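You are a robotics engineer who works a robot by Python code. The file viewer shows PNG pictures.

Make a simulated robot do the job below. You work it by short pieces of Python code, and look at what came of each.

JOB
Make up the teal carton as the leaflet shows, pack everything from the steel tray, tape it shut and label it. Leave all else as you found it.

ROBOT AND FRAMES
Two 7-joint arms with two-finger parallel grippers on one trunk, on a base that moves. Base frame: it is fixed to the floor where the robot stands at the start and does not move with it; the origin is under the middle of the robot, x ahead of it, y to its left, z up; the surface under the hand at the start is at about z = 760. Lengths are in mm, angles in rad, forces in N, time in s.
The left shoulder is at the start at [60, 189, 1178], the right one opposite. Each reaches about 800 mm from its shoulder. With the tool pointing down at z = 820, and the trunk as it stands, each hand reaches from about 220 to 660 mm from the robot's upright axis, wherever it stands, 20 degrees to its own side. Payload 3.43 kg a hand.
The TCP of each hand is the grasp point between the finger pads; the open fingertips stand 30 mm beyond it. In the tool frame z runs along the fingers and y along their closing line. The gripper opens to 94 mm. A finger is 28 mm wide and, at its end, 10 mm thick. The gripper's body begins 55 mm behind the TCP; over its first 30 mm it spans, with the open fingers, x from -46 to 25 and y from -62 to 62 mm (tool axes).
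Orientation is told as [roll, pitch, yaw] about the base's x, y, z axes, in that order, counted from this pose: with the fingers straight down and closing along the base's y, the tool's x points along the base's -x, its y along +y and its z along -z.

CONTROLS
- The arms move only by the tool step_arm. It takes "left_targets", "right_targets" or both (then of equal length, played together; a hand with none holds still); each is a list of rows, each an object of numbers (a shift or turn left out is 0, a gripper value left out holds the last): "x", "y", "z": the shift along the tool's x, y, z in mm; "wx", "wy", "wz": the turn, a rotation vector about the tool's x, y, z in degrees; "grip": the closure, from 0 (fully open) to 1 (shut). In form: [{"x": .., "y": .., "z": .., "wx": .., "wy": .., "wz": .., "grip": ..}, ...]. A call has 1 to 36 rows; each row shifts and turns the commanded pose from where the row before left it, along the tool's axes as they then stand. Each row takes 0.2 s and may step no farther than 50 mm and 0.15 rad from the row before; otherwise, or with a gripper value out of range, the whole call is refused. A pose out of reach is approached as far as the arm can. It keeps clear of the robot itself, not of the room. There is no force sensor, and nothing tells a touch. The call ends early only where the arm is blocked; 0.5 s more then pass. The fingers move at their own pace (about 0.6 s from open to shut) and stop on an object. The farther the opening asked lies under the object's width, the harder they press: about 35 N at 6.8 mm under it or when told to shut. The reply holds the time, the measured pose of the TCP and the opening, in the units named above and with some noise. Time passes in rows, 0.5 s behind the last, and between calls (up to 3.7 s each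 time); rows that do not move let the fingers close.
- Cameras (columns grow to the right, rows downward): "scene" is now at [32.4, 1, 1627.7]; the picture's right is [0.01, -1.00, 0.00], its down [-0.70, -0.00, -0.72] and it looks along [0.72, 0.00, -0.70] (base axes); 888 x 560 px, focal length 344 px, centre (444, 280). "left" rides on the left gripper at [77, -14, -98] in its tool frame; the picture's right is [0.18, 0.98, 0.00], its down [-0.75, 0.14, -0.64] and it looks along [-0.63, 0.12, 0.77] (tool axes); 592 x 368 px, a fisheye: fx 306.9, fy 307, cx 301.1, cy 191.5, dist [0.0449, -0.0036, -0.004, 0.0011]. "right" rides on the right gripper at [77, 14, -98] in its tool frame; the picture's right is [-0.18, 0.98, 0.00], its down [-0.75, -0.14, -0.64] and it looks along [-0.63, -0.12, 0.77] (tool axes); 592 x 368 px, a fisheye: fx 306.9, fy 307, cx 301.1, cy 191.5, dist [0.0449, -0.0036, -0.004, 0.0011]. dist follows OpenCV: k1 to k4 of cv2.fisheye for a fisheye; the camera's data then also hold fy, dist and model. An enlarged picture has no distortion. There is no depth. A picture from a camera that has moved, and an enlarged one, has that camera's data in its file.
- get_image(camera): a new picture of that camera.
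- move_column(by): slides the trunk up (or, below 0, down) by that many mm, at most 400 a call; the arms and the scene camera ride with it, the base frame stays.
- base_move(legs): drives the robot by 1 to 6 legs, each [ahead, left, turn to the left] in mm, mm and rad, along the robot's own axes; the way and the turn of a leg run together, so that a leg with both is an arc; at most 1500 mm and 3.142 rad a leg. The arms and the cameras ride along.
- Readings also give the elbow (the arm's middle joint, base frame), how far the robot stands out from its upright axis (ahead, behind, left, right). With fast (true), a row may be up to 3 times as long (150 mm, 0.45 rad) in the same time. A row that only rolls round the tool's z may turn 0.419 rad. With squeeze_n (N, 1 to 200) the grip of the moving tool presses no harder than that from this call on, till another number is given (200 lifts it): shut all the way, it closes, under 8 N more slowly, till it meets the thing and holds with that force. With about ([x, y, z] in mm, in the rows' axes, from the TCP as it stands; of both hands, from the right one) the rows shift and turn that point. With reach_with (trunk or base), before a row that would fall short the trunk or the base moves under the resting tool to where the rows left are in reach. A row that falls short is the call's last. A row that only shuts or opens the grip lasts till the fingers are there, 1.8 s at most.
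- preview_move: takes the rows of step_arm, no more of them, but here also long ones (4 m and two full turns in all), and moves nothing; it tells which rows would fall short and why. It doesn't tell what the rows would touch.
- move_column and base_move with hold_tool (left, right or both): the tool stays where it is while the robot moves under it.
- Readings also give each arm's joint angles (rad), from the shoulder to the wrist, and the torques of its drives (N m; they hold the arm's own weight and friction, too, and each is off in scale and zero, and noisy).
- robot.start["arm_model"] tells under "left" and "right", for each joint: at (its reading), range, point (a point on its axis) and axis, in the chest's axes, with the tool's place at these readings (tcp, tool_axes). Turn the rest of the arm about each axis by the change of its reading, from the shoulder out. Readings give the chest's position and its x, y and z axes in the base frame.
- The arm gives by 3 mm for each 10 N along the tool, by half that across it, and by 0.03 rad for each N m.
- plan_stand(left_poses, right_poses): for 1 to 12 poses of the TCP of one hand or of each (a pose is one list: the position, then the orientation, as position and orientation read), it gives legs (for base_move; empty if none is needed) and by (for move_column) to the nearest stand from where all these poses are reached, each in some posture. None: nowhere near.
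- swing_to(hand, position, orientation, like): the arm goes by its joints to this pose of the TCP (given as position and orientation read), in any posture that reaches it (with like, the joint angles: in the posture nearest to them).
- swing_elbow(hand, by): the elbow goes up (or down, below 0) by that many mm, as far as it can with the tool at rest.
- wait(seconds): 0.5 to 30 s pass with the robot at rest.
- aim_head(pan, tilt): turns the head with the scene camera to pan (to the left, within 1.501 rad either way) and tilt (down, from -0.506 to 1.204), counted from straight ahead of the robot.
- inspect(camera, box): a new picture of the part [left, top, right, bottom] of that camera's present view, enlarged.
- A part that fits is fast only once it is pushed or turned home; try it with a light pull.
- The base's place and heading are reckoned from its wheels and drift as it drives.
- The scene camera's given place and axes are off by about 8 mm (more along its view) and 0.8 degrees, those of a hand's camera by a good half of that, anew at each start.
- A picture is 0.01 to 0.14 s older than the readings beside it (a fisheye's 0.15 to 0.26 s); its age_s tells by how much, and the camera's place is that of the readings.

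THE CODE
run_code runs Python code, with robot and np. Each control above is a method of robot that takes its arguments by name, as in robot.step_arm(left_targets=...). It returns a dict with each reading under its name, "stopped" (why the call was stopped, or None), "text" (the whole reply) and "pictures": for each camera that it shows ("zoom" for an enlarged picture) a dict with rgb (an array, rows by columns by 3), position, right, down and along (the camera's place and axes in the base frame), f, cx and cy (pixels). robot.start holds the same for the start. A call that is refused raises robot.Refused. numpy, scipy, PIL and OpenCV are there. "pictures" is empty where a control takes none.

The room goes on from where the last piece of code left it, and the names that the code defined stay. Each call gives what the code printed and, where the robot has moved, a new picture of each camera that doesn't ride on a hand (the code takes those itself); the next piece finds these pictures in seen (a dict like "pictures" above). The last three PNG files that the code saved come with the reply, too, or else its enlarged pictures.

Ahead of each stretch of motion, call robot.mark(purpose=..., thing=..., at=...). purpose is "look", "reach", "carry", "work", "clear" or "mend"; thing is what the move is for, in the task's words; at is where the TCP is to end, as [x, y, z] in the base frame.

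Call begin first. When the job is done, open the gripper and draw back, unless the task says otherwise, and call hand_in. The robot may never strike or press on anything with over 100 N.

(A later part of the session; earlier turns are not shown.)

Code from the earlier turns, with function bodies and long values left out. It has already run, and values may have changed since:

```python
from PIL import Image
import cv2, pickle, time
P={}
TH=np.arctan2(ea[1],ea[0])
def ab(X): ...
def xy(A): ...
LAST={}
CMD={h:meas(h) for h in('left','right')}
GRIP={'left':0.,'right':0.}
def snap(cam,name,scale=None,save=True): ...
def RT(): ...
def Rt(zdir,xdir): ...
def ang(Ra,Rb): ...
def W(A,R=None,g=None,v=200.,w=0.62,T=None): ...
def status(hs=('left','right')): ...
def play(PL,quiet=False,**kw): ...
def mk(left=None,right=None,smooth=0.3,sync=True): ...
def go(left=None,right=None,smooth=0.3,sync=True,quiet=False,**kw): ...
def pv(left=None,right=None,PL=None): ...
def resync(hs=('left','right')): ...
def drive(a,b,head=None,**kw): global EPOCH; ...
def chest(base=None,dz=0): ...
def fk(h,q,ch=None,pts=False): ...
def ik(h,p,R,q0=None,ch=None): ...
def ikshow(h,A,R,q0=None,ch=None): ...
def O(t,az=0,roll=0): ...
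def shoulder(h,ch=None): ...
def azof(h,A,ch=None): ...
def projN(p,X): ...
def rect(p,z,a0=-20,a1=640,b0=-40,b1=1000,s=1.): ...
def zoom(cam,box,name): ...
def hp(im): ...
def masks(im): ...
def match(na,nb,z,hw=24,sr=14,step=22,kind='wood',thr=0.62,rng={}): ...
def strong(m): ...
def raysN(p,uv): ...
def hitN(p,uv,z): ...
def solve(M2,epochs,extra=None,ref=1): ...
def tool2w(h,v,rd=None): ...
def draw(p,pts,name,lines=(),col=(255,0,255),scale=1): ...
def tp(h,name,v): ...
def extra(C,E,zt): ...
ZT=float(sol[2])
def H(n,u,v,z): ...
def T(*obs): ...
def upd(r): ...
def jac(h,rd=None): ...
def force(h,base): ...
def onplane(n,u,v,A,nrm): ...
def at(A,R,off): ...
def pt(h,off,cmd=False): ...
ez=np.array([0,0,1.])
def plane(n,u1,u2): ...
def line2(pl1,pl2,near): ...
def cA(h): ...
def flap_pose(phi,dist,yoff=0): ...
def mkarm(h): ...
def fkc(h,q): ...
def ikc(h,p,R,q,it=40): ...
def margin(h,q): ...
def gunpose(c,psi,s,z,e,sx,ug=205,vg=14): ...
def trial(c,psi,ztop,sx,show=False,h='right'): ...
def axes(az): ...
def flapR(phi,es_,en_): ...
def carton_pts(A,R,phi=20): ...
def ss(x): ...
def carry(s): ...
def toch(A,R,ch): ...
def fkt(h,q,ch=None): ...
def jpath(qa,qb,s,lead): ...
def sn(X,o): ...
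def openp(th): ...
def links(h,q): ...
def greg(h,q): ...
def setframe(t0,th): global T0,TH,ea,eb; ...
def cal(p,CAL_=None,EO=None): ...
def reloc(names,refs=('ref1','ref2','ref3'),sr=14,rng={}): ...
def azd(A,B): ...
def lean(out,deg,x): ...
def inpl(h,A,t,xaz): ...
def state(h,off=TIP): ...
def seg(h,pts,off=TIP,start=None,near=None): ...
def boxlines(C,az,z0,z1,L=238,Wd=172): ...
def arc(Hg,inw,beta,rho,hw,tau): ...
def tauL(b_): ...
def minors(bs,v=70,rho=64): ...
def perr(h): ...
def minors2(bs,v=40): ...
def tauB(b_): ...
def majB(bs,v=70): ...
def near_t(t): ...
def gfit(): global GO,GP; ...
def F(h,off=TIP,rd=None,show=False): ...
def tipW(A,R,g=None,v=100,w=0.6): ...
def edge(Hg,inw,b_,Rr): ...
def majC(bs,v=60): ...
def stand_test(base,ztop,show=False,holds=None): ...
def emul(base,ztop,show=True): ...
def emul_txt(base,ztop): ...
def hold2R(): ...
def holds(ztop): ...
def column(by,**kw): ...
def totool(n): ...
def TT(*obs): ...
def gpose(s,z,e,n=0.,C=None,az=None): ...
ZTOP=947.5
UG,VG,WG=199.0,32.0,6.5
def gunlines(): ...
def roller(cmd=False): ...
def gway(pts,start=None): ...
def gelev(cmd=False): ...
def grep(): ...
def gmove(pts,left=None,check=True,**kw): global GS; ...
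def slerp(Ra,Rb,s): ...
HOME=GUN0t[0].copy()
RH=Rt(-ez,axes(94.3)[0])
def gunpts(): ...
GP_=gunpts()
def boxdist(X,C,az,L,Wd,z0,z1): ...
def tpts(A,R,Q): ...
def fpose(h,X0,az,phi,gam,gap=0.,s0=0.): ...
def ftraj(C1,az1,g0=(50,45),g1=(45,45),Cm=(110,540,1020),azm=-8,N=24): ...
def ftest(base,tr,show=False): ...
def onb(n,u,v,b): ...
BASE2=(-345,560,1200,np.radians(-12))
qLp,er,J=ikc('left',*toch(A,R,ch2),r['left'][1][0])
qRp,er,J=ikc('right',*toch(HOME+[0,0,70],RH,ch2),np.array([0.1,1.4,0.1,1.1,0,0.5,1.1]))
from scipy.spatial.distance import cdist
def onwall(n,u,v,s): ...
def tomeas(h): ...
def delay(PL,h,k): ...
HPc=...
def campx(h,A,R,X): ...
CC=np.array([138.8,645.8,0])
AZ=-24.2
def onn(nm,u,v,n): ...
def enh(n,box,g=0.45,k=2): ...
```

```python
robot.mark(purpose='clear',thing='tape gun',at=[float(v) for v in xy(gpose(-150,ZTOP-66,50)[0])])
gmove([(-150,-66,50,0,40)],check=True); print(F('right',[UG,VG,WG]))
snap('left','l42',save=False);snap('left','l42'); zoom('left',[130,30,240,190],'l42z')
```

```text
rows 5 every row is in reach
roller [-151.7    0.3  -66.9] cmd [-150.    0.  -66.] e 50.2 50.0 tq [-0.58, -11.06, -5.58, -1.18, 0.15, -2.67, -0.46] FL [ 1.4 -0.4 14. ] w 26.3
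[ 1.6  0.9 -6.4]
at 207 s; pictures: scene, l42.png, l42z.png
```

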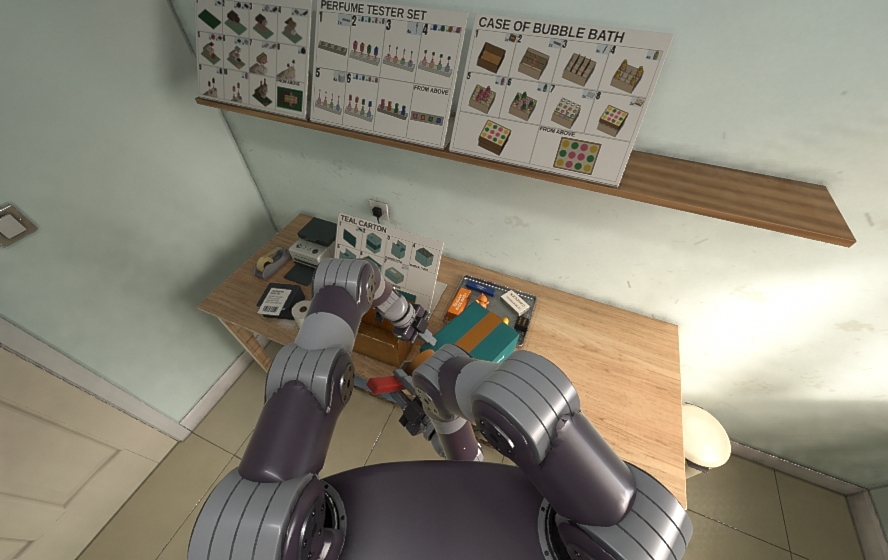

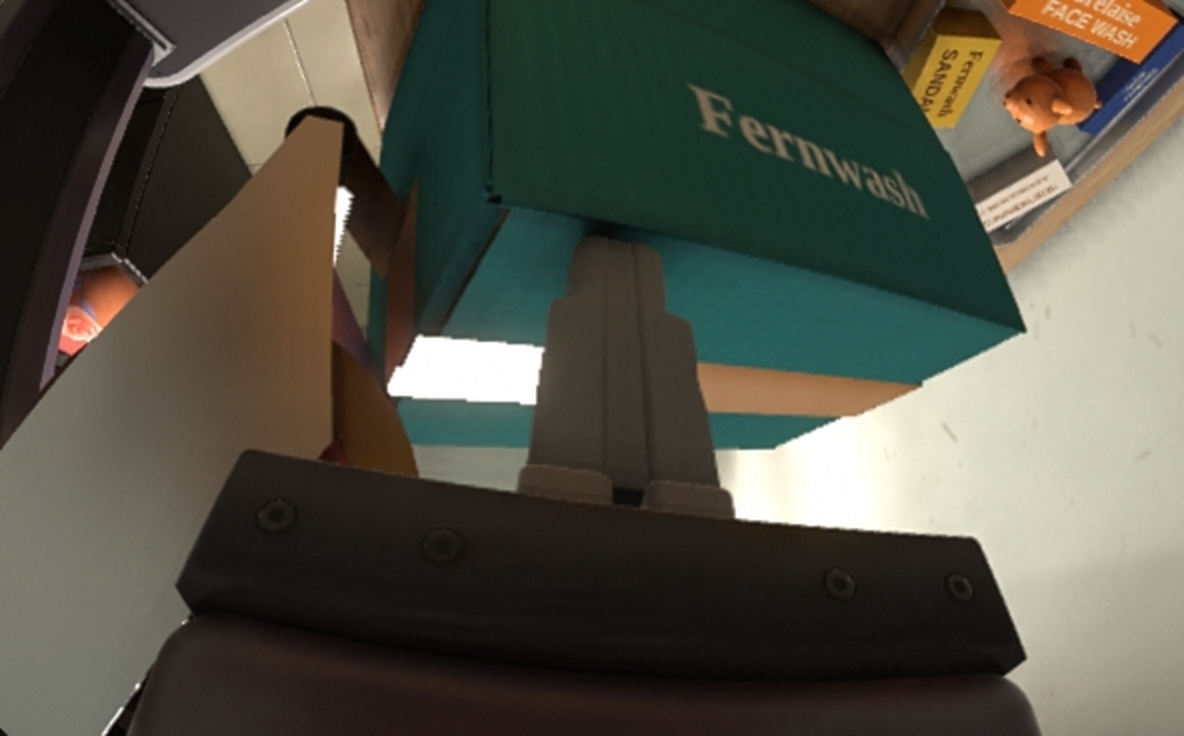

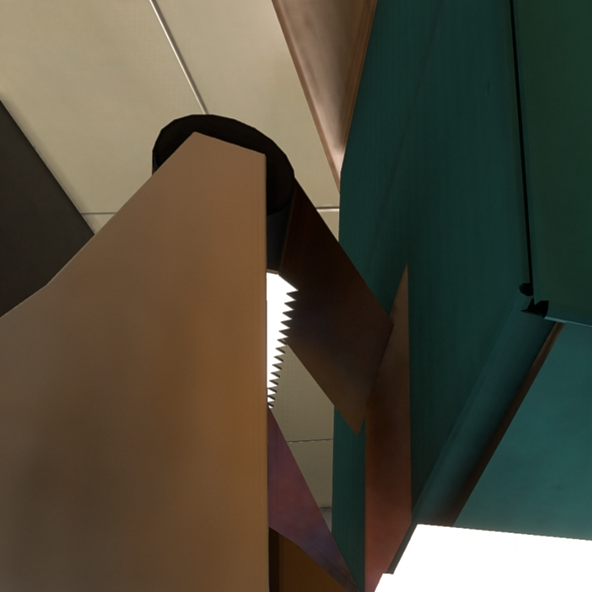

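```python
print([onn('l42z',*uv,24).round(1) for uv in [(392,315),(407,263),(410,520)]])
robot.mark(purpose='mend',thing='cut the tape on the near wall',at=[float(v) for v in xy(gpose(-128,ZTOP-60,52)[0])])
gmove([(-133,-61,48,0,35),(-127.5,-60,52,0,25)],check=False); print(F('right',[UG,VG,WG]))
snap('left','l43',save=False);snap('left','l43',save=False); zoom('left',[160,40,240,160],'l43z')
Image.fromarray(enh('l43z',(0,0,592,592),0.55,1.5)).save('l43z.png')
```

```text
[array([-123.4,   24. ,  -44.1]), array([-120.3,   24. ,  -57.9]), array([-120.4,   24. ,    0.9])]
roller [-132.5   -0.6  -61.2] cmd [-127.5   -0.   -60. ] e 52.9 52.0 tq [2.21, -10.48, -6.09, -1.72, 1.2, -2.35, -1.15] FL [ 3.9 -1.1 12.5] w 26.3
[-4.3  1.9 -3.4]
at 208 s; pictures: scene, l43z.png
```

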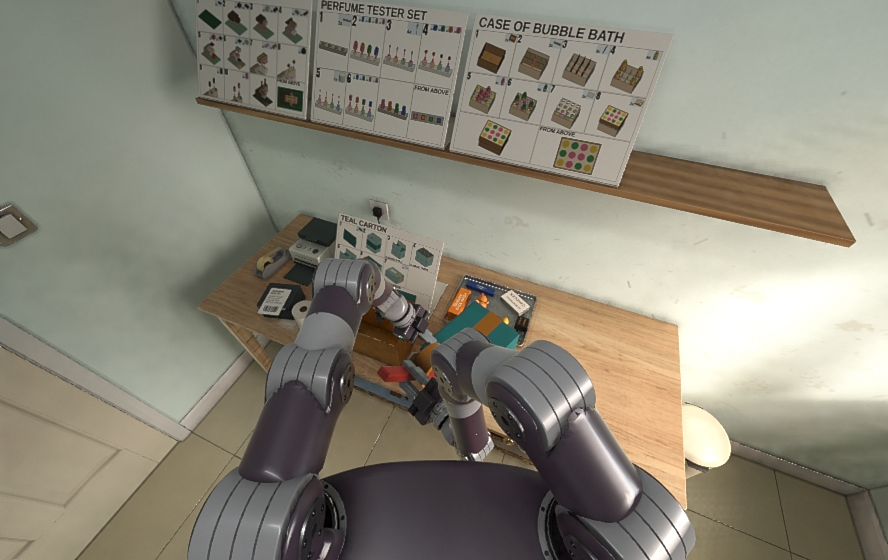

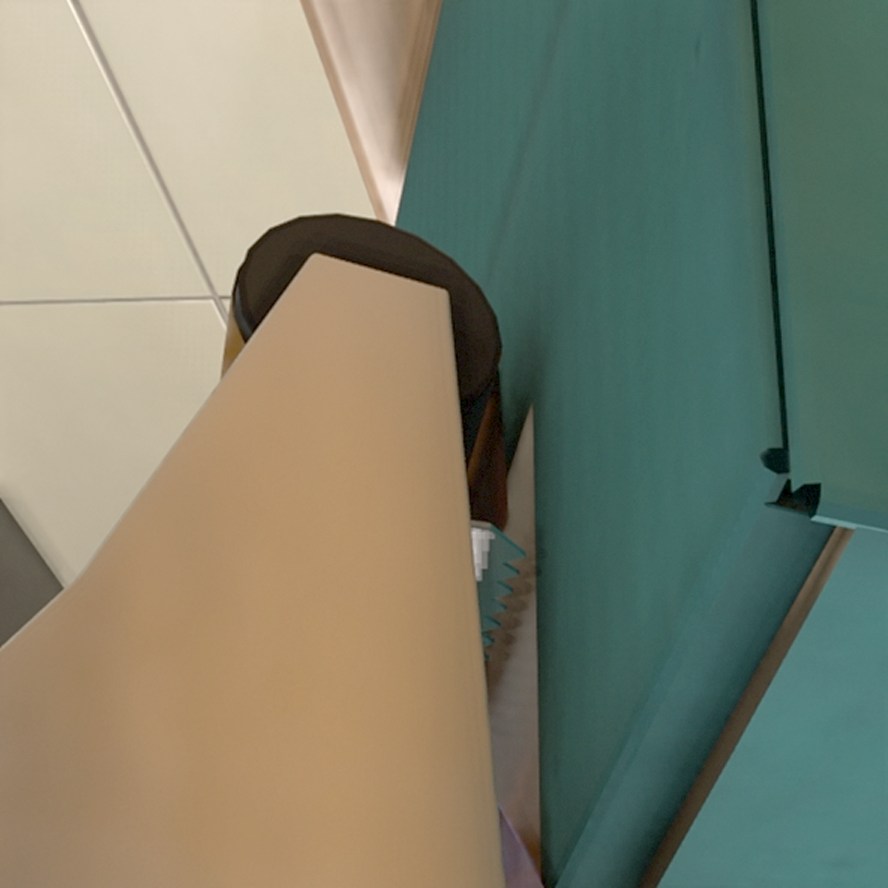

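```python
gmove([(-126,-68,52.5,0,20)],check=False); print(F('right',[UG,VG,WG]))
snap('left','l44',save=False);snap('left','l44',save=False); zoom('left',[160,40,240,160],'l44z')
Image.fromarray(enh('l44z',(0,0,592,592),0.55,1.5)).save('l44z.png')
```

```text
roller [-135.3    2.3  -65.5] cmd [-126.    0.  -68.] e 53.2 52.5 tq [8.8, -6.56, -3.81, -0.64, 2.95, 1.73, -0.96] FL [ 7.8 -1.9 10.6] w 26.3
[-19.4  -0.8  22.8]
at 209 s; pictures: scene, l44z.png
```

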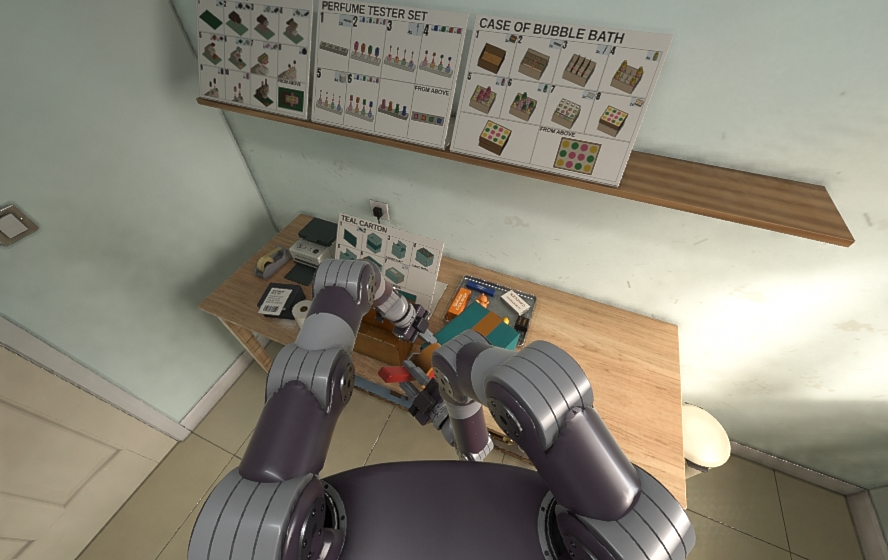

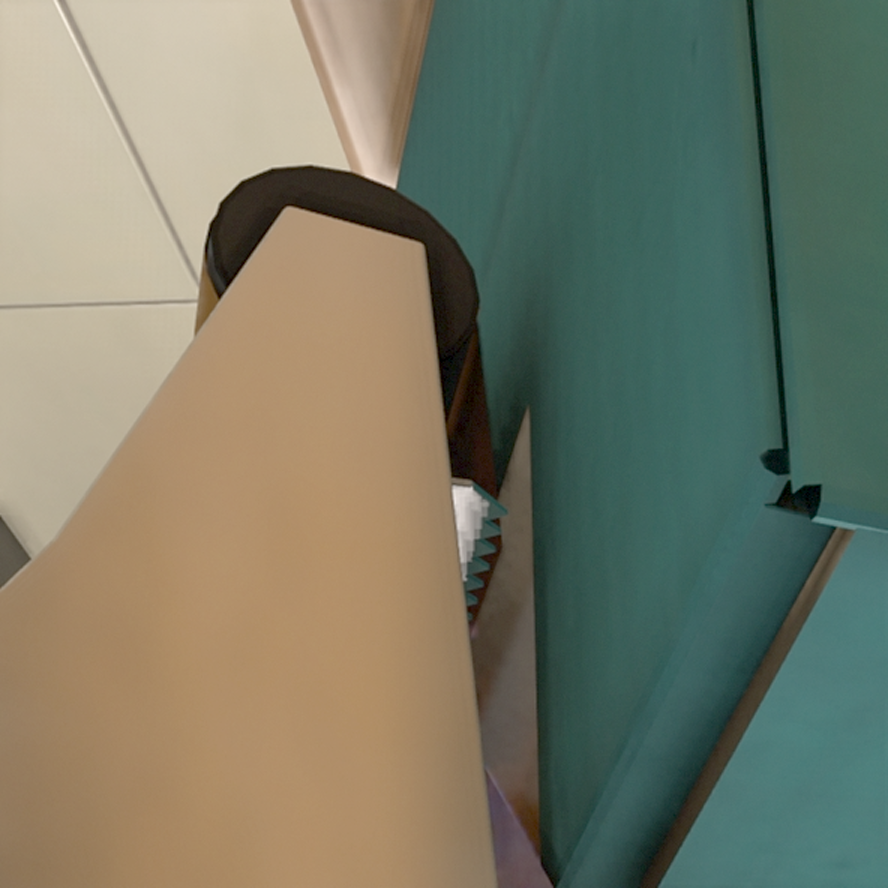

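```python
gmove([(-129,-58,52.5,0,25),(-127.5,-49,54,0,25),(-127,-48,57,0,25)],check=False); print(F('right',[UG,VG,WG]))
snap('left','l45',save=False);snap('left','l45',save=False); zoom('left',[160,50,240,170],'l45z')
Image.fromarray(enh('l45z',(0,0,592,592),0.55,1.5)).save('l45z.png')
```

```text
roller [-133.6   -1.2  -50.8] cmd [-127.    0.  -48.] e 58.3 57.0 tq [1.06, -11.22, -6.91, -1.98, 1.0, -3.07, -1.42] FL [ 2.4 -1.4 12.7] w 26.3
[-2.1  3.3 -8.8]
at 211 s; pictures: scene, l45z.png
```

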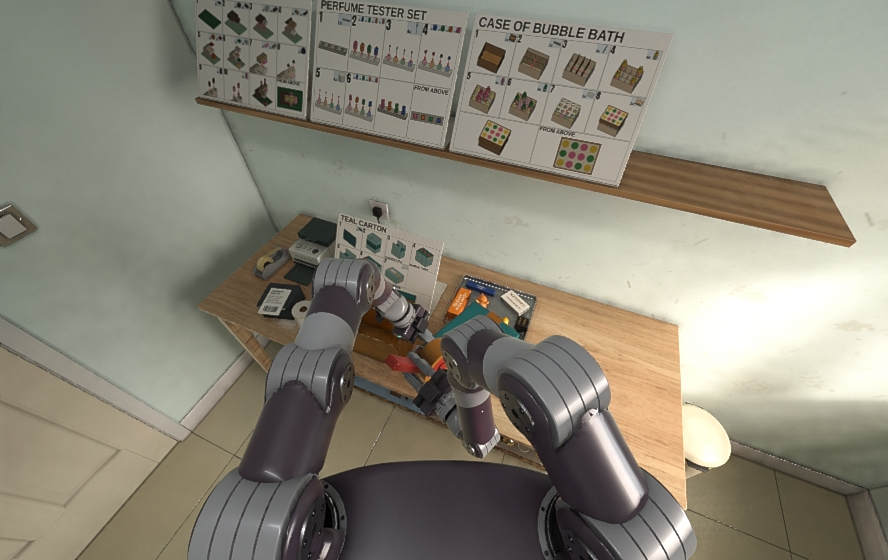

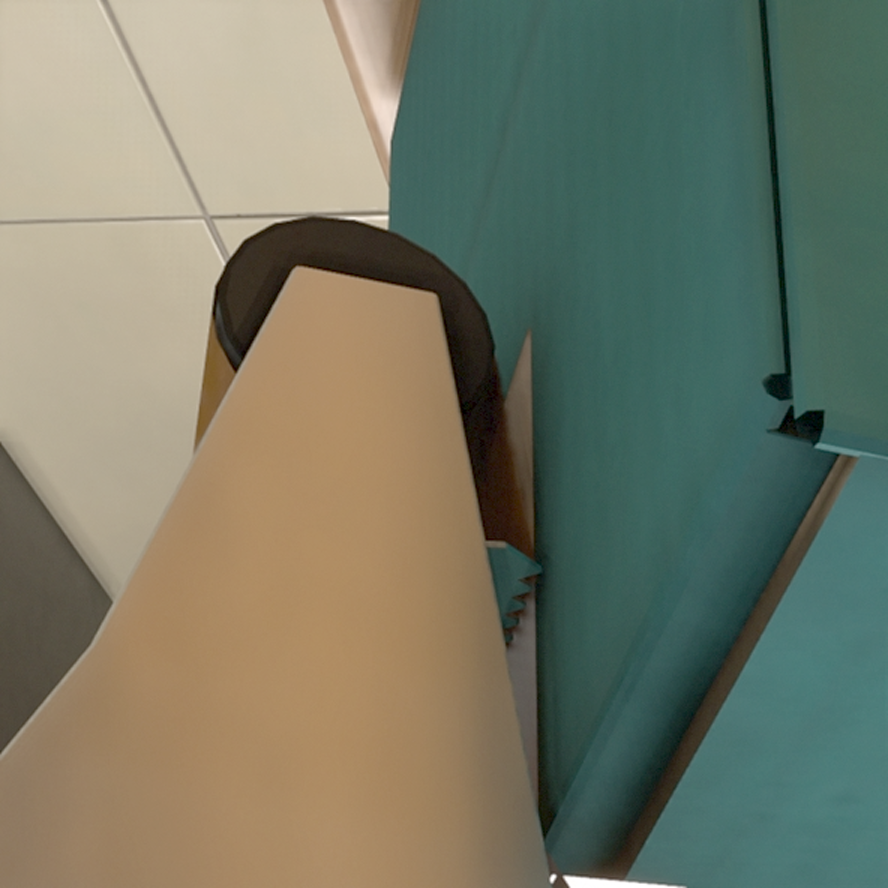

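```python
robot.mark(purpose='clear',thing='tape gun',at=[float(v) for v in xy(gpose(-152,ZTOP-36,58)[0])])
gmove([(-140,-48,57,0,40),(-152,-36,58,0,50)],check=False); print(F('right',[UG,VG,WG]))
snap('left','l46',save=False);snap('left','l46')
```

```text
roller [-150.3   -0.9  -36.1] cmd [-152.    0.  -36.] e 57.6 58.0 tq [-1.15, -10.53, -6.33, -1.5, 0.03, -2.93, -0.32] FL [ 1.5 -1.  13.5] w 26.3
[ 2.2  1.5 -8.1]
at 212 s; pictures: scene, l46.png
```

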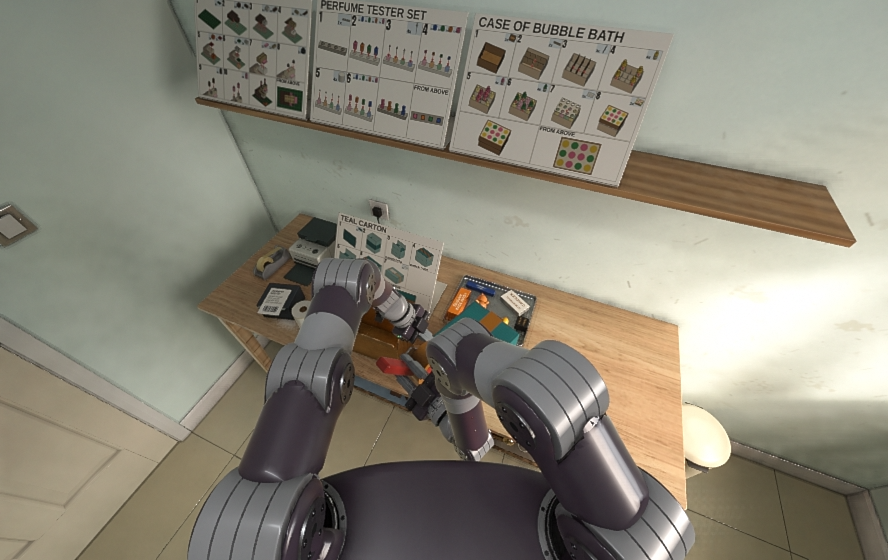

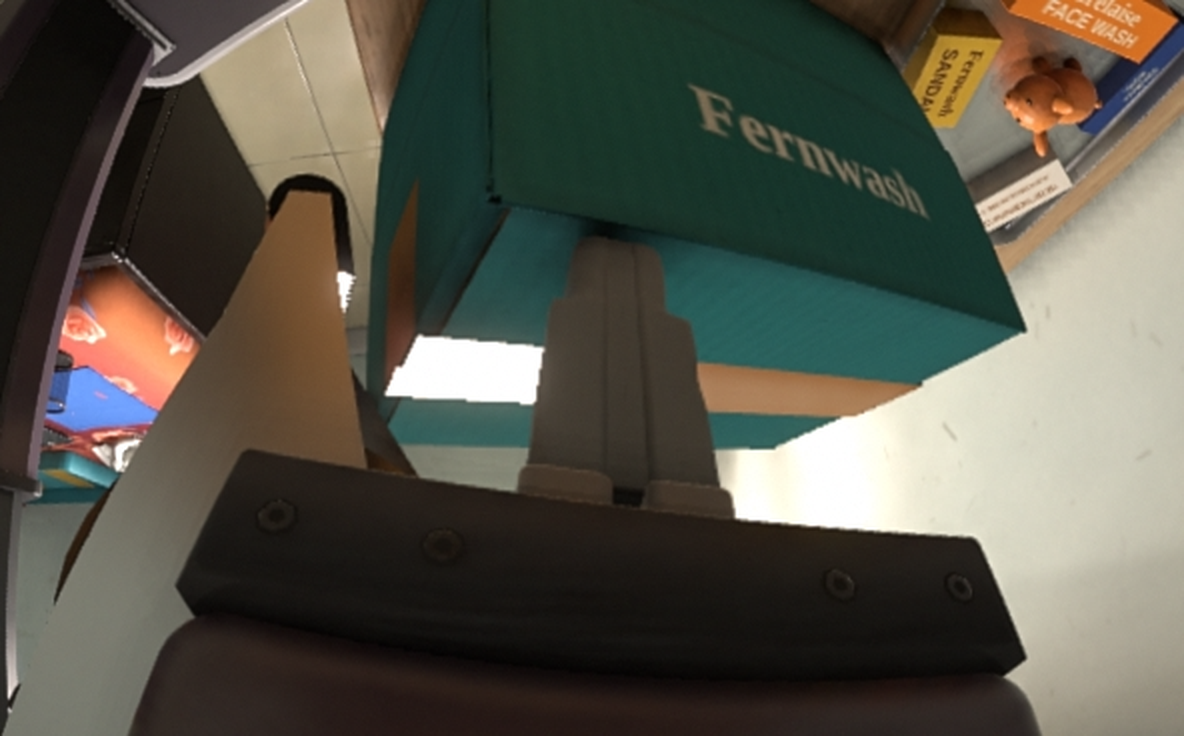

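```python
q0=np.array(LAST['right_joint angles'])
lead=[(.1,.72),(.1,1),(0,.9),(.1,1),(0,1),(.2,1),(0,1)]
rp=[]
A0,R0=tomeas('right'); dA=A0-fkt('right',q0)[0]
for s in np.linspace(0,1,15):
    q=jpath(q0,qRp,s,lead); A,R=fkt('right',q); A=A+dA*(1-s)+ez*np.interp(s,[0,.15,.35,.55,.75,1],[0,68,100,95,60,0]); rp.append((A,R))
A0,R0=tomeas('left'); qL0,_,_=ikc('left',*toch(A0+[0,0,28],R0,chest()),np.array(LAST['left_joint angles']),6)
lp=[]
for s in np.linspace(0,1,13)[1:]:
    q=jpath(qL0,qLp,s,[(0,.8),(0,.5),(0,1),(0,1),(0,1),(0,1),(.05,1)]); A,R=fkt('left',q); lp.append((A,R))
lw=[W(A0+[0,0,28],R0,v=70)]+[W(A,R,g=1-0.65*(i+1)/12,v=220,w=0.68) for i,(A,R) in enumerate(lp)]
PLr=mk(left=lw,right=[W(A,R,v=220,w=0.62) for A,R in rp[1:]])
PL=delay(PLr,'right',4)
dd=np.round([cdist(tpts(ab(a[0]),a[1],HPc),tpts(ab(b[0]),b[1],GP_)).min() for a,b in zip(PL['left'],PL['right'])]); print(dd)
db=[round(boxdist(tpts(ab(b[0]),b[1],GP_),CC,AZ,245,176,761,950)) for b in PL['right']]; print(db)
print([ (ab(a[0])-A0).round(1).tolist() for a in PL['left'][:4]])
pv(PL=PL)
```

```text
[ 32.  29.  35.  46.  62.  59.  51.  34.  25.  39.  74. 112. 142. 179. 216. 247. 274. 299. 324. 349. 370. 387. 394. 387. 379. 372. 365. 358. 352.
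 347. 346.]
[17, 17, 17, 17, 20, 29, 42, 56, 64, 62, 56, 51, 46, 40, 31, 25, 24, 24, 25, 25, 27, 31, 36, 41, 45, 49, 51, 53, 52, 52, 51]
[[0.0, 0.0, 4.5], [0.0, 0.0, 15.7], [1.1, 7.3, 30.3], [3.8, 29.0, 47.0]]
rows 31 every row is in reach
at 212 s; pictures: scene
```

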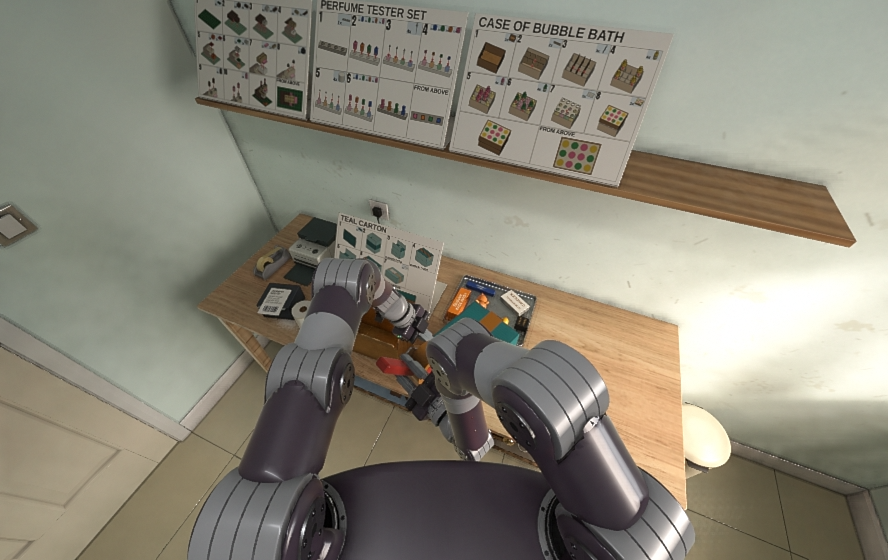

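```python
PL=delay(PLr,'right',5)
robot.mark(purpose='carry',thing='tape gun back to its place',at=[float(v) for v in xy(HOME+[0,0,236])])
play(PL)
drive(BASE2[0],BASE2[1],TH+BASE2[3]); status()
snap('scene','s47'); snap('left','l47',save=False); snap('left','l47')
```

```text
L [ -57.1 1014.6 1118.5] err [-4.   2.4  0.2] rot [ 41.  -53.9 -56.3] w 60.8 q [0.54, 1.36, -0.22, 1.18, -2.64, -1.37, -2.57] tq [-0.69, -18.16, -8.88, -3.92, 0.47, -0.76, 0.03]
R [ 247.3  504.9 1034.8] err [ 0.1 -0.8 -1.3] rot [-30.4 -12.4 -82.1] w 26.2 q [0.12, 1.2, 0.25, 0.92, -0.01, 0.77, 1.17] tq [-0.54, -16.15, -10.87, -4.45, 0.17, 0.2, -0.01]
None base [-338.8  562.5    0. ] [-86.7, 70.6, 0.033] out [637.0, 255.0, 526.0, 300.0]
L [ 209.9  791.8 1118.8] err [0. 0. 0.] rot [0. 0. 0.] w 60.8 q [0.54, 1.36, -0.22, 1.18, -2.64, -1.37, -2.57] tq [-0.84, -17.75, -9.28, -4.02, 0.49, -0.82, 0.06]
R [ 181.8  200.7 1034.4] err [0. 0. 0.] rot [0. 0. 0.] w 26.2 q [0.12, 1.2, 0.24, 0.92, -0.01, 0.78, 1.18] tq [-0.5, -15.51, -11.23, -4.84, 0.17, 0.38, -0.01]
at 221 s; pictures: scene, s47.png, l47.png
```

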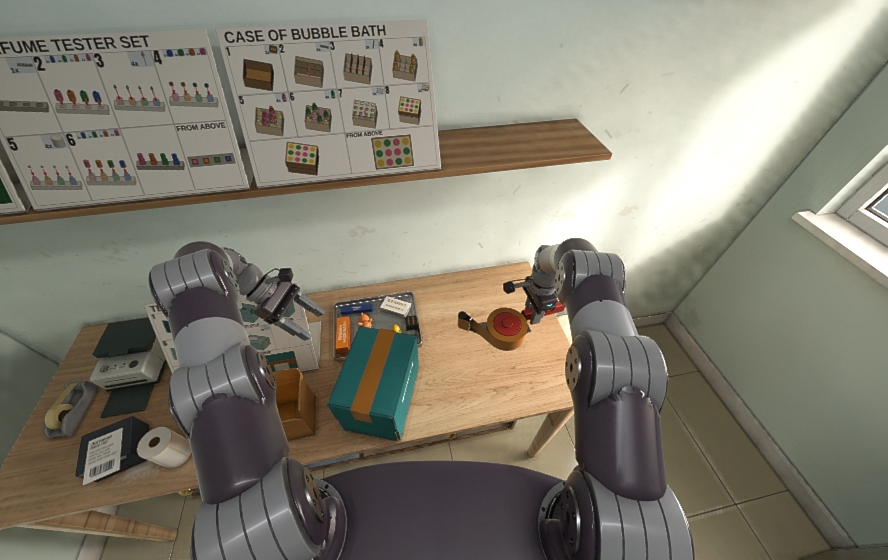

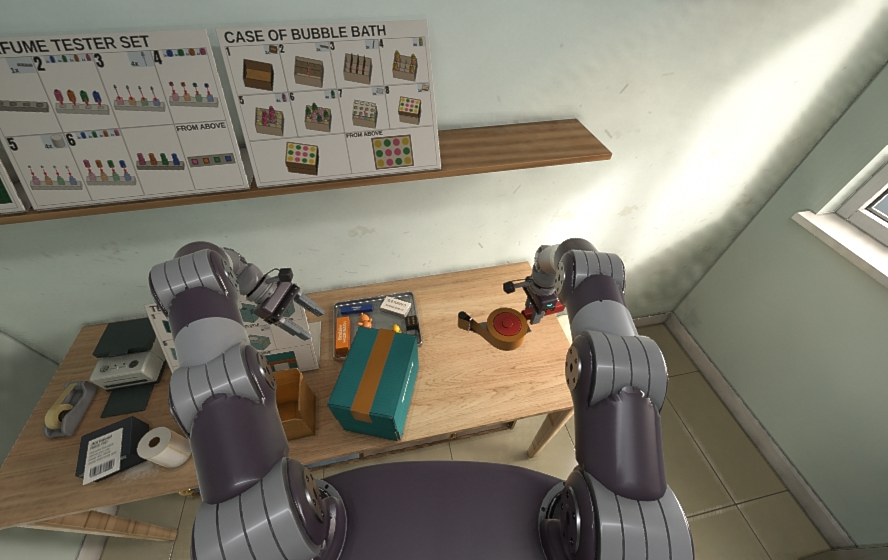

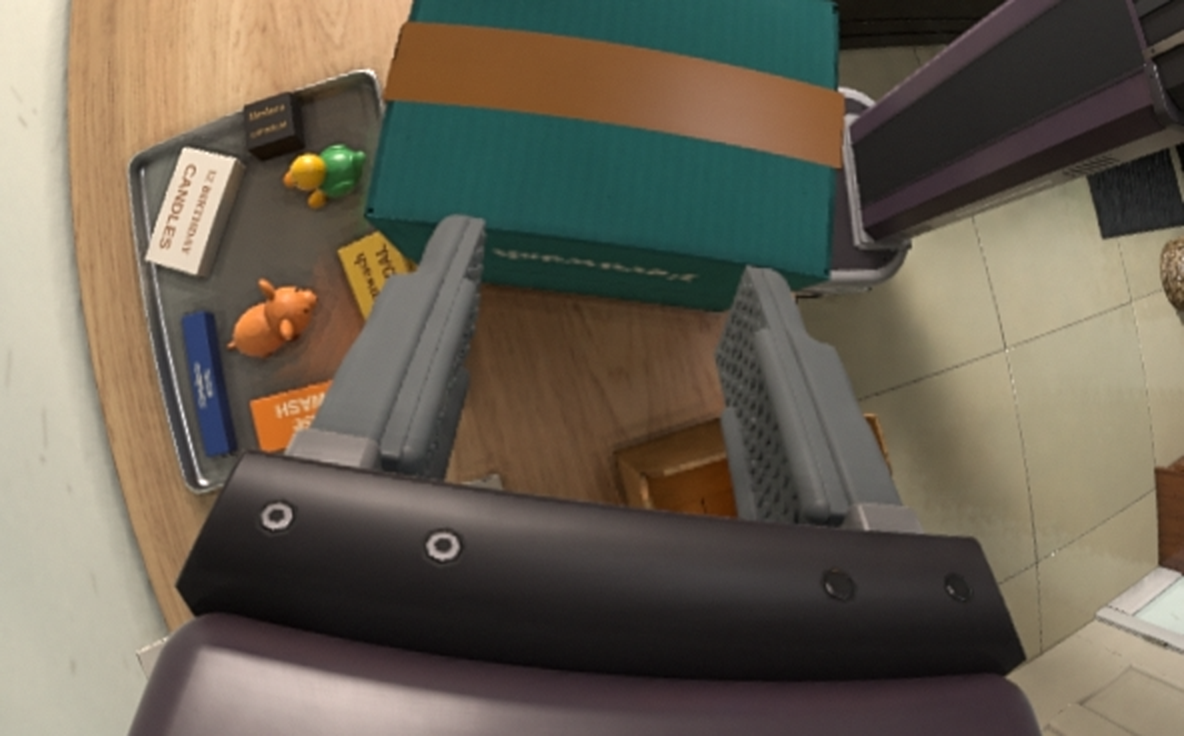

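```python
import types
used=set()
def names(c):
    s=set(c.co_names)
    for k in c.co_consts:
        if isinstance(k,types.CodeType): s|=names(k)
    return s
for k,f in list(globals().items()):
    if isinstance(f,types.FunctionType) and f.__globals__ is globals(): used|={n for n in names(f.__code__) if n in globals() and not callable(globals()[n]) and not isinstance(globals()[n],types.ModuleType)}
print(sorted(used))
```

```text
['ALL', 'AM', 'ARM', 'AZ', 'CAL', 'CC', 'CMD', 'EPOCH', 'FR', 'FREE', 'FT', 'GO', 'GP', 'GRIP', 'GS', 'HB', 'HC', 'HL', 'HR', 'Hm', 'KL', 'LAST', 'LOG', 'P', 'POSE', 'R0', 'RLc', 'STR', 'STROKE', 'T0', 'TH', 'TIP', 'UG', 'VG', 'WG', 'Wd', 'ZT', 'ZTOP', 'azc', 'ca', 'ea', 'eb', 'em', 'en', 'es', 'ez', 'pl0', 'r_', 'reads', 'robot', 'ta', 'tb', 'th', 'th0', 'ts']
at 221 s; pictures: none, as the robot has not moved
```

```python
R0=np.diag([-1.,1,-1]); resync()
for h in('left','right'): print(h,np.degrees(ang(CMD[h][1],fkt(h,LAST[h+'_joint angles'])[1])),GRIP[h])
zoom('scene',[400,270,570,420],'w48'); reloc(['w48'],sr=18)
zoom('scene',[310,285,440,445],'z48'); zoom('scene',[325,285,430,365],'z49'); zoom('left',[55,25,215,255],'l48z')
print(ab([*LAST['robot x, y, heading'][:2],0]),TH,LAST['robot x, y, heading']); status()
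```

```text
left 0.21803997303215106 0.35
right 0.1444049304122325 1.0
268 shift [ 2.4  3.6 10.1] res 0.19 at [166.1 264. ]
271 shift [ 0.  -0.   0.2] res 0.18 at [172.3 269.9]
[-338.1  564.     0. ] 0.2428972177077843 [-86.7, 70.6, 0.033]
L [ 212.9  787.8 1118.8] err [0. 0. 0.] rot [0. 0. 0.] w 60.8 q [0.54, 1.36, -0.22, 1.18, -2.64, -1.37, -2.57] tq [-0.84, -17.75, -9.28, -4.02, 0.49, -0.82, 0.06]
R [ 178.8  196.9 1034.4] err [0. 0. 0.] rot [0. 0. 0.] w 26.2 q [0.12, 1.2, 0.24, 0.92, -0.01, 0.78, 1.18] tq [-0.5, -15.51, -11.23, -4.84, 0.17, 0.38, -0.01]
at 221 s; pictures: z48.png, z49.png, l48z.png
```

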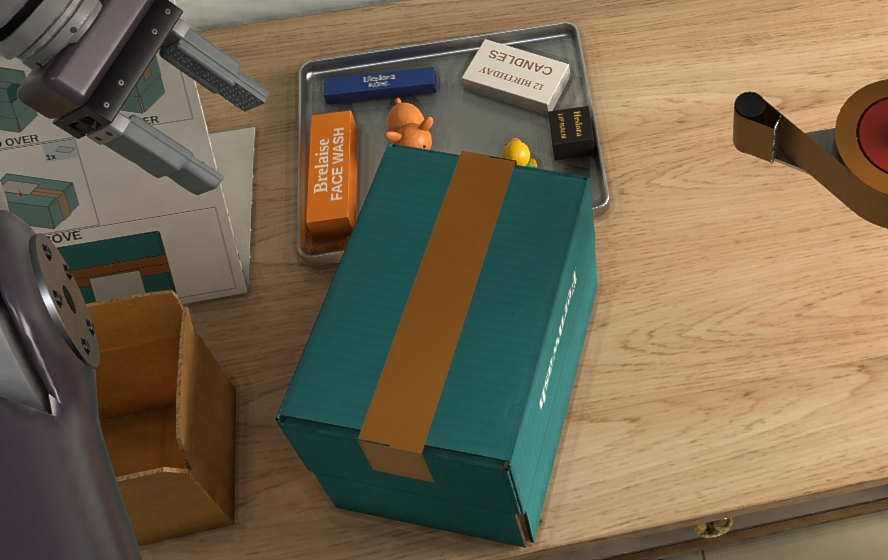

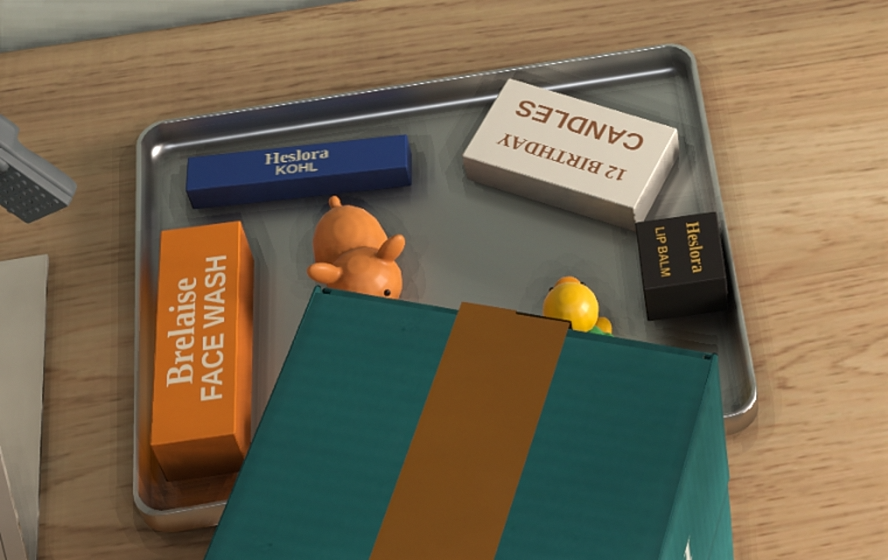

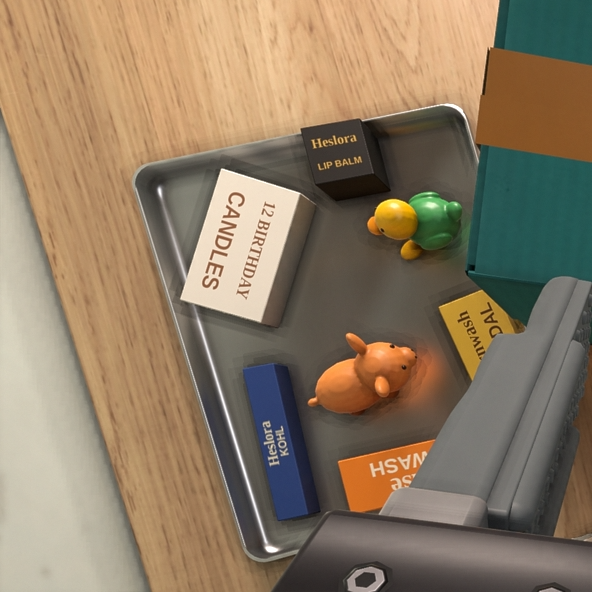

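```python
Q=np.array([H('z48',u,v,947.5) for u,v in [(388,145),(589,177),(510,468),(276,419)]]); print(Q.round(1).tolist(),Q.mean(0))
print('far-left',T(('z48',388,145),('l48z',468,274)),'near-left',T(('z48',276,419),('l47',832/2,277/2)))
print('candles',[T(('z49',*a),('l48z',*b)) for a,b in [((510,79),(180,299)),((677,128),(222,169)),((638,193),(301,196)),((463,155),(262,322))]])
print('kohl',[T(('z49',*a),('l48z',*b)) for a,b in [((188,156),(278,520)),((408,135),(244,368)),((408,160),(276,364)),((187,187),(311,516))]])
print('balm',[T(('z49',*a),('l48z',*b)) for a,b in [((637,222),(316,184)),((716,212),(301,128)),((725,281),(359,119)),((644,291),(374,175))]])
print('wash',[T(('z49',*a),('l48z',*b)) for a,b in [((161,229),(350,513)),((240,221),(338,461))]])
print('duck head',T(('z49',571,304),('l48z',396,220)),'beak',T(('z49',568,279),('l48z',371,226)))
print('pig ears',T(('z49',322,271),('l48z',381,386)),T(('z49',393,246),('l48z',356,345)),'tail',T(('z49',335,202),('l48z',313,402)))
```

```text
[[286.3, 684.9, 947.5], [221.2, 522.8, 947.5], [-2.8, 613.4, 947.5], [65.6, 774.3, 947.5]] [142.6 648.9 947.5]
far-left (array([289.5, 685.6, 942.9]), [0.1, 0.1]) near-left (array([ 64.9, 774.8, 948.8]), [0.8, 0.8])
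candles [(array([525.2, 598.9, 775.1]), [0.5, 0.5]), (array([470.9, 514.6, 778.1]), [0.1, 0.1]), (array([427.3, 542.7, 778.7]), [4.5, 4.5]), (array([476. , 628.7, 776.8]), [0.7, 0.7])]
kohl [(array([509.1, 773.2, 770.2]), [1.1, 1.1]), (array([500.6, 656.8, 770.2]), [0.4, 0.4]), (array([479.1, 658.8, 773. ]), [2.8, 2.8]), (array([488.3, 775.5, 768.5]), [2.9, 2.9])]
balm [(array([407.5, 543.9, 787.2]), [0.5, 0.5]), (array([405.9, 502.9, 787.6]), [0.1, 0.1]), (array([364.8, 504.5, 786.1]), [0.8, 0.8]), (array([366.5, 545.8, 785.6]), [0.0, 0.0])]
wash [(array([447.5, 782.7, 792.4]), [0.8, 0.8]), (array([446.7, 743.6, 789.5]), [0.8, 0.8])]
duck head (array([359.6, 583.5, 792.8]), [1.6, 1.6]) beak (array([378.2, 582.8, 789. ]), [0.7, 0.7])
pig ears (array([396.9, 701.5, 804.7]), [0.4, 0.4]) (array([408.3, 667. , 798.8]), [1.2, 1.2]) tail (array([455.2, 696.1, 781.5]), [0.5, 0.5])
at 221 s; pictures: none, as the robot has not moved
```

```python
CC=np.array([142.8,649.0,0]); AZ=-22.0; es,en=axes(AZ)
robot.mark(purpose='carry',thing='tape gun back to its place',at=[float(v) for v in xy(HOME)])
column(-160)
resync()
w=[W(HOME+[0,0,25],RH,v=110),W(HOME+[0,0,0.5],RH,v=50)]; pv(right=w)
go(right=w); print(F('right'))
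snap('right','r50',save=False); snap('right','r50'); zoom('scene',[440,290,640,440],'z50')
```

```text
None chest [-337.   562.  1206.6] [-778.0, 212.0]
L [213.  787.5 959. ] err [ 0.1 -0.2  0.2] rot [0. 0. 0.] w 60.8 q [0.54, 1.36, -0.24, 1.19, -2.64, -1.37, -2.57] tq [-0.57, -17.63, -8.69, -4.21, 0.46, -0.78, 0.07]
R [180.1 194.5 874.5] err [ 1.4 -2.4  0.1] rot [-0.   0.1 -0. ] w 26.2 q [0.12, 1.22, 0.21, 0.93, -0.01, 0.78, 1.18] tq [-0.5, -15.66, -11.14, -4.88, 0.21, 0.34, -0.03]
rows 7 every row is in reach
R [173.7 193.6 798.5] err [0.1 0.8 1.6] rot [0.7 0.3 0.1] w 26.2 q [0.13, 1.46, 0.18, 0.76, 0.01, 0.75, 1.16] tq [-0.9, -14.31, -10.0, -4.21, 0.15, -0.11, 0.06]
[-0.5 -0.3 -0.4]
at 226 s; pictures: scene, r50.png, z50.png
```

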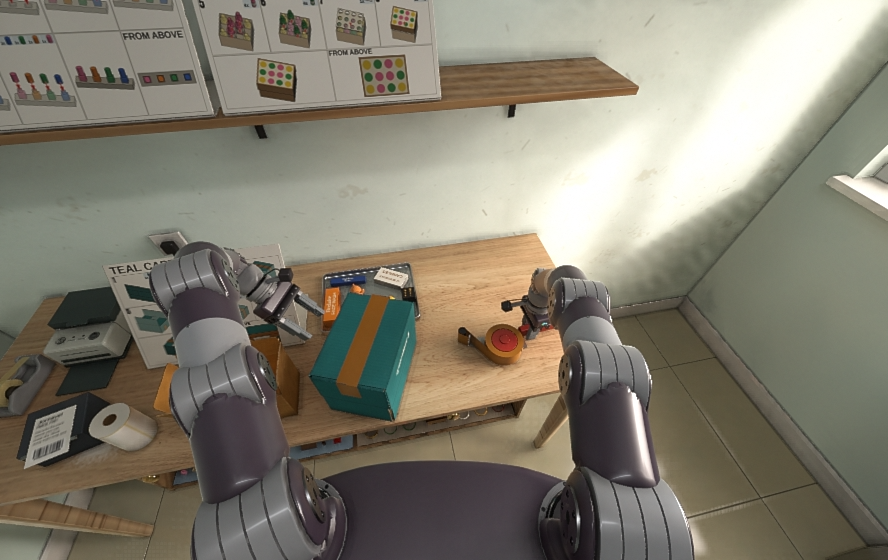

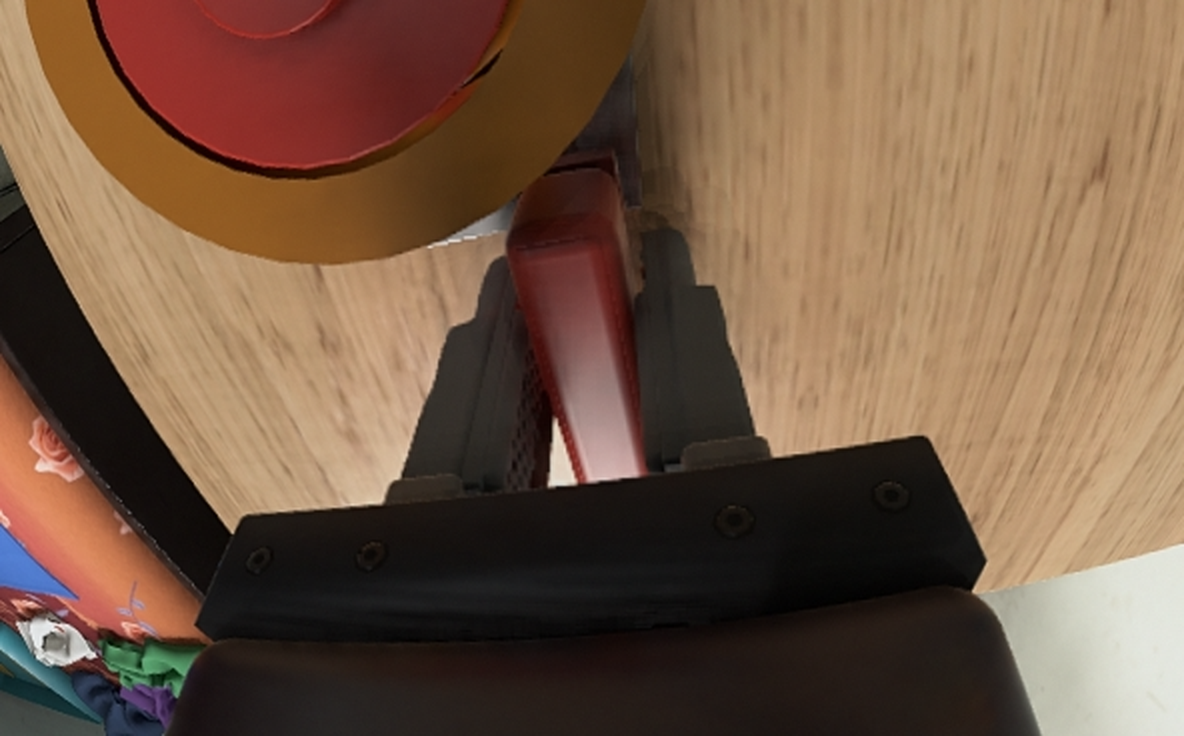

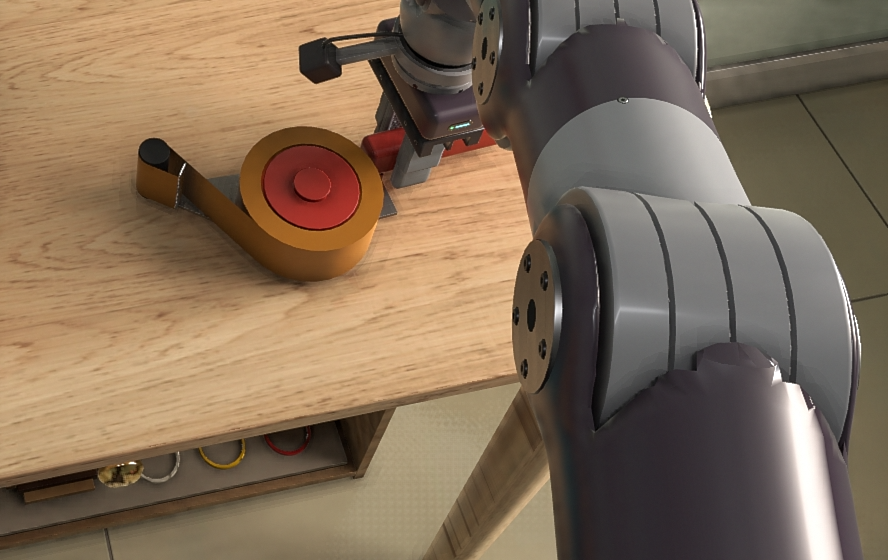

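```python
def fpose2(h,X0,az,phi,gam,gap=0.,psi=0.,flip=False,k0=0.):
    "psi: phase of the hand round the clamp axis; flip: camera on the other side; k0: shift toward the taped face"
    sg=1 if h=='left' else -1; s_,n_=axes(az); f=np.radians(phi+psi); g=np.radians(gam); f0=np.radians(phi)
    k=np.cos(f)*ez+np.sin(f)*s_; kc=np.cos(f0)*ez+np.sin(f0)*s_
    xd=-sg*np.sin(g)*n_+np.cos(g)*k; m=-1 if flip else 1
    R=Rt(-sg*np.cos(g)*n_-np.sin(g)*k,m*xd); e=11. if gam>0 else -11.
    return at(np.array(X0,float)+k0*kc+sg*(87.5+3+gap)*n_+(e+3*g)*k,R,[m*e,0,27]),R
def ftraj(C1,az1,g0=(50,45),g1=(45,45),Cm=(115,575,1020),azm=-12,N=24):
    out=[]; X0=CC+(ZTOP-62)*ez; X1=np.r_[C1,ZT+62]
    for t in np.linspace(0,1,N+1):
        phi=180*np.clip((t-.17)/.68,0,1); up=np.clip(t/.3,0,1); dn=np.clip((t-.72)/.28,0,1)
        hz=np.clip((t-.03)/.3,0,1); hd=np.clip((t-.62)/.3,0,1)
        X=X0+(np.array(Cm)-X0)*[hz,hz,up]+(X1-np.array(Cm))*[hd,hd,dn]; az=AZ+(azm-AZ)*hz+(az1-azm)*hd
        c=np.cos(np.radians(phi)); out.append((X,az,phi,[(g0[i] if c>0 else g1[i])*c for i in(0,1)]))
    return out
def ftest2(tr,h,q,show=False,**kw):
    ch=chest(); i=0 if h=='left' else 1; ms=[]; qs=[]
    for j,(X,az,phi,g) in enumerate(tr):
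        q,er,J=ikc(h,*toch(*fpose2(h,X,az,phi,g[i],**kw),ch),q,40 if j==0 else 14); ms.append((margin(h,q)-[0,0,0,.3,0,0,0]).min() if er<1 else -1); qs.append(q.copy())
        if show and j%3==0: print(h[0],round(phi),q.round(2).tolist(),round(er,1),ab(ch[1]@J[5]+ch[0]).round(0))
    return round(float(min(ms)),2),qs
tr=ftraj((133,600),-27)
print(ftest2(tr,'left',np.array(LAST['left_joint angles']),True)[0])
for psi in(0,-20,-35,-50):
    print(psi,ftest2(tr,'right',np.array([-.3,.7,.7,1.4,-1.2,-.7,0.]),psi in(-35,),psi=psi,flip=True)[0])
```

```text
l 0 [0.5, 1.22, 0.09, 1.2, -2.57, -1.18, -2.62] 0.0 [ 236.  879. 1070.]
l 0 [0.48, 0.97, 0.18, 1.38, -2.51, -1.13, -2.6] 0.0 [ 214.  860. 1126.]
l 21 [0.4, 0.99, 0.12, 1.29, -2.6, -1.44, -2.13] 0.0 [ 249.  828. 1160.]
l 54 [0.42, 1.25, 0.07, 1.07, -2.42, -1.86, -1.64] 0.0 [ 269.  847. 1088.]
l 87 [0.55, 1.24, 0.16, 1.3, -2.12, -1.81, -1.24] 0.0 [ 191.  889. 1020.]
l 120 [0.64, 0.94, 0.26, 1.72, -1.9, -1.44, -0.87] 0.0 [ 103.  894. 1067.]
l 154 [0.54, 0.83, 0.16, 1.74, -2.09, -1.12, -0.14] 0.0 [ 145.  868. 1137.]
l 180 [0.41, 1.19, 0.07, 1.28, -2.49, -1.22, 0.51] 0.0 [ 240.  835. 1080.]
l 180 [0.41, 1.47, 0.09, 0.96, -2.52, -1.25, 0.51] 0.0 [252. 834. 992.]
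0.1
0 -1.0
-20 0.11
r 0 [-0.48, 0.57, 1.08, 1.46, -0.4, -0.92, -0.77] 0.0 [ -46.  442. 1025.]
r 0 [-0.36, 0.4, 0.99, 1.67, -0.6, -0.89, -0.73] 0.0 [ -43.  409. 1081.]
r 21 [-0.14, 0.46, 0.57, 1.82, -1.44, -0.78, 0.07] 0.0 [  17.  343. 1153.]
r 54 [0.02, 0.82, 0.31, 1.6, -1.91, -1.25, 0.81] 0.0 [  86.  271. 1119.]
r 87 [0.07, 1.05, 0.33, 1.56, -1.67, -1.57, 1.12] 0.0 [  55.  258. 1025.]
r 120 [0.04, 0.96, 0.47, 1.85, -1.22, -1.65, 1.37] 0.0 [ -40.  293. 1013.]
r 154 [-0.22, 0.68, 0.6, 2.12, -0.56, -1.47, 1.82] 0.0 [ -93.  369. 1073.]
r 180 [-0.34, 0.77, 0.58, 1.99, -0.43, -1.13, 2.26] 0.0 [ -68.  399. 1050.]
r 180 [-0.39, 1.06, 0.63, 1.73, -0.34, -1.21, 2.25] 0.0 [-73. 410. 962.]
-35 0.14
-50 0.22
at 226 s; pictures: none, as the robot has not moved
```

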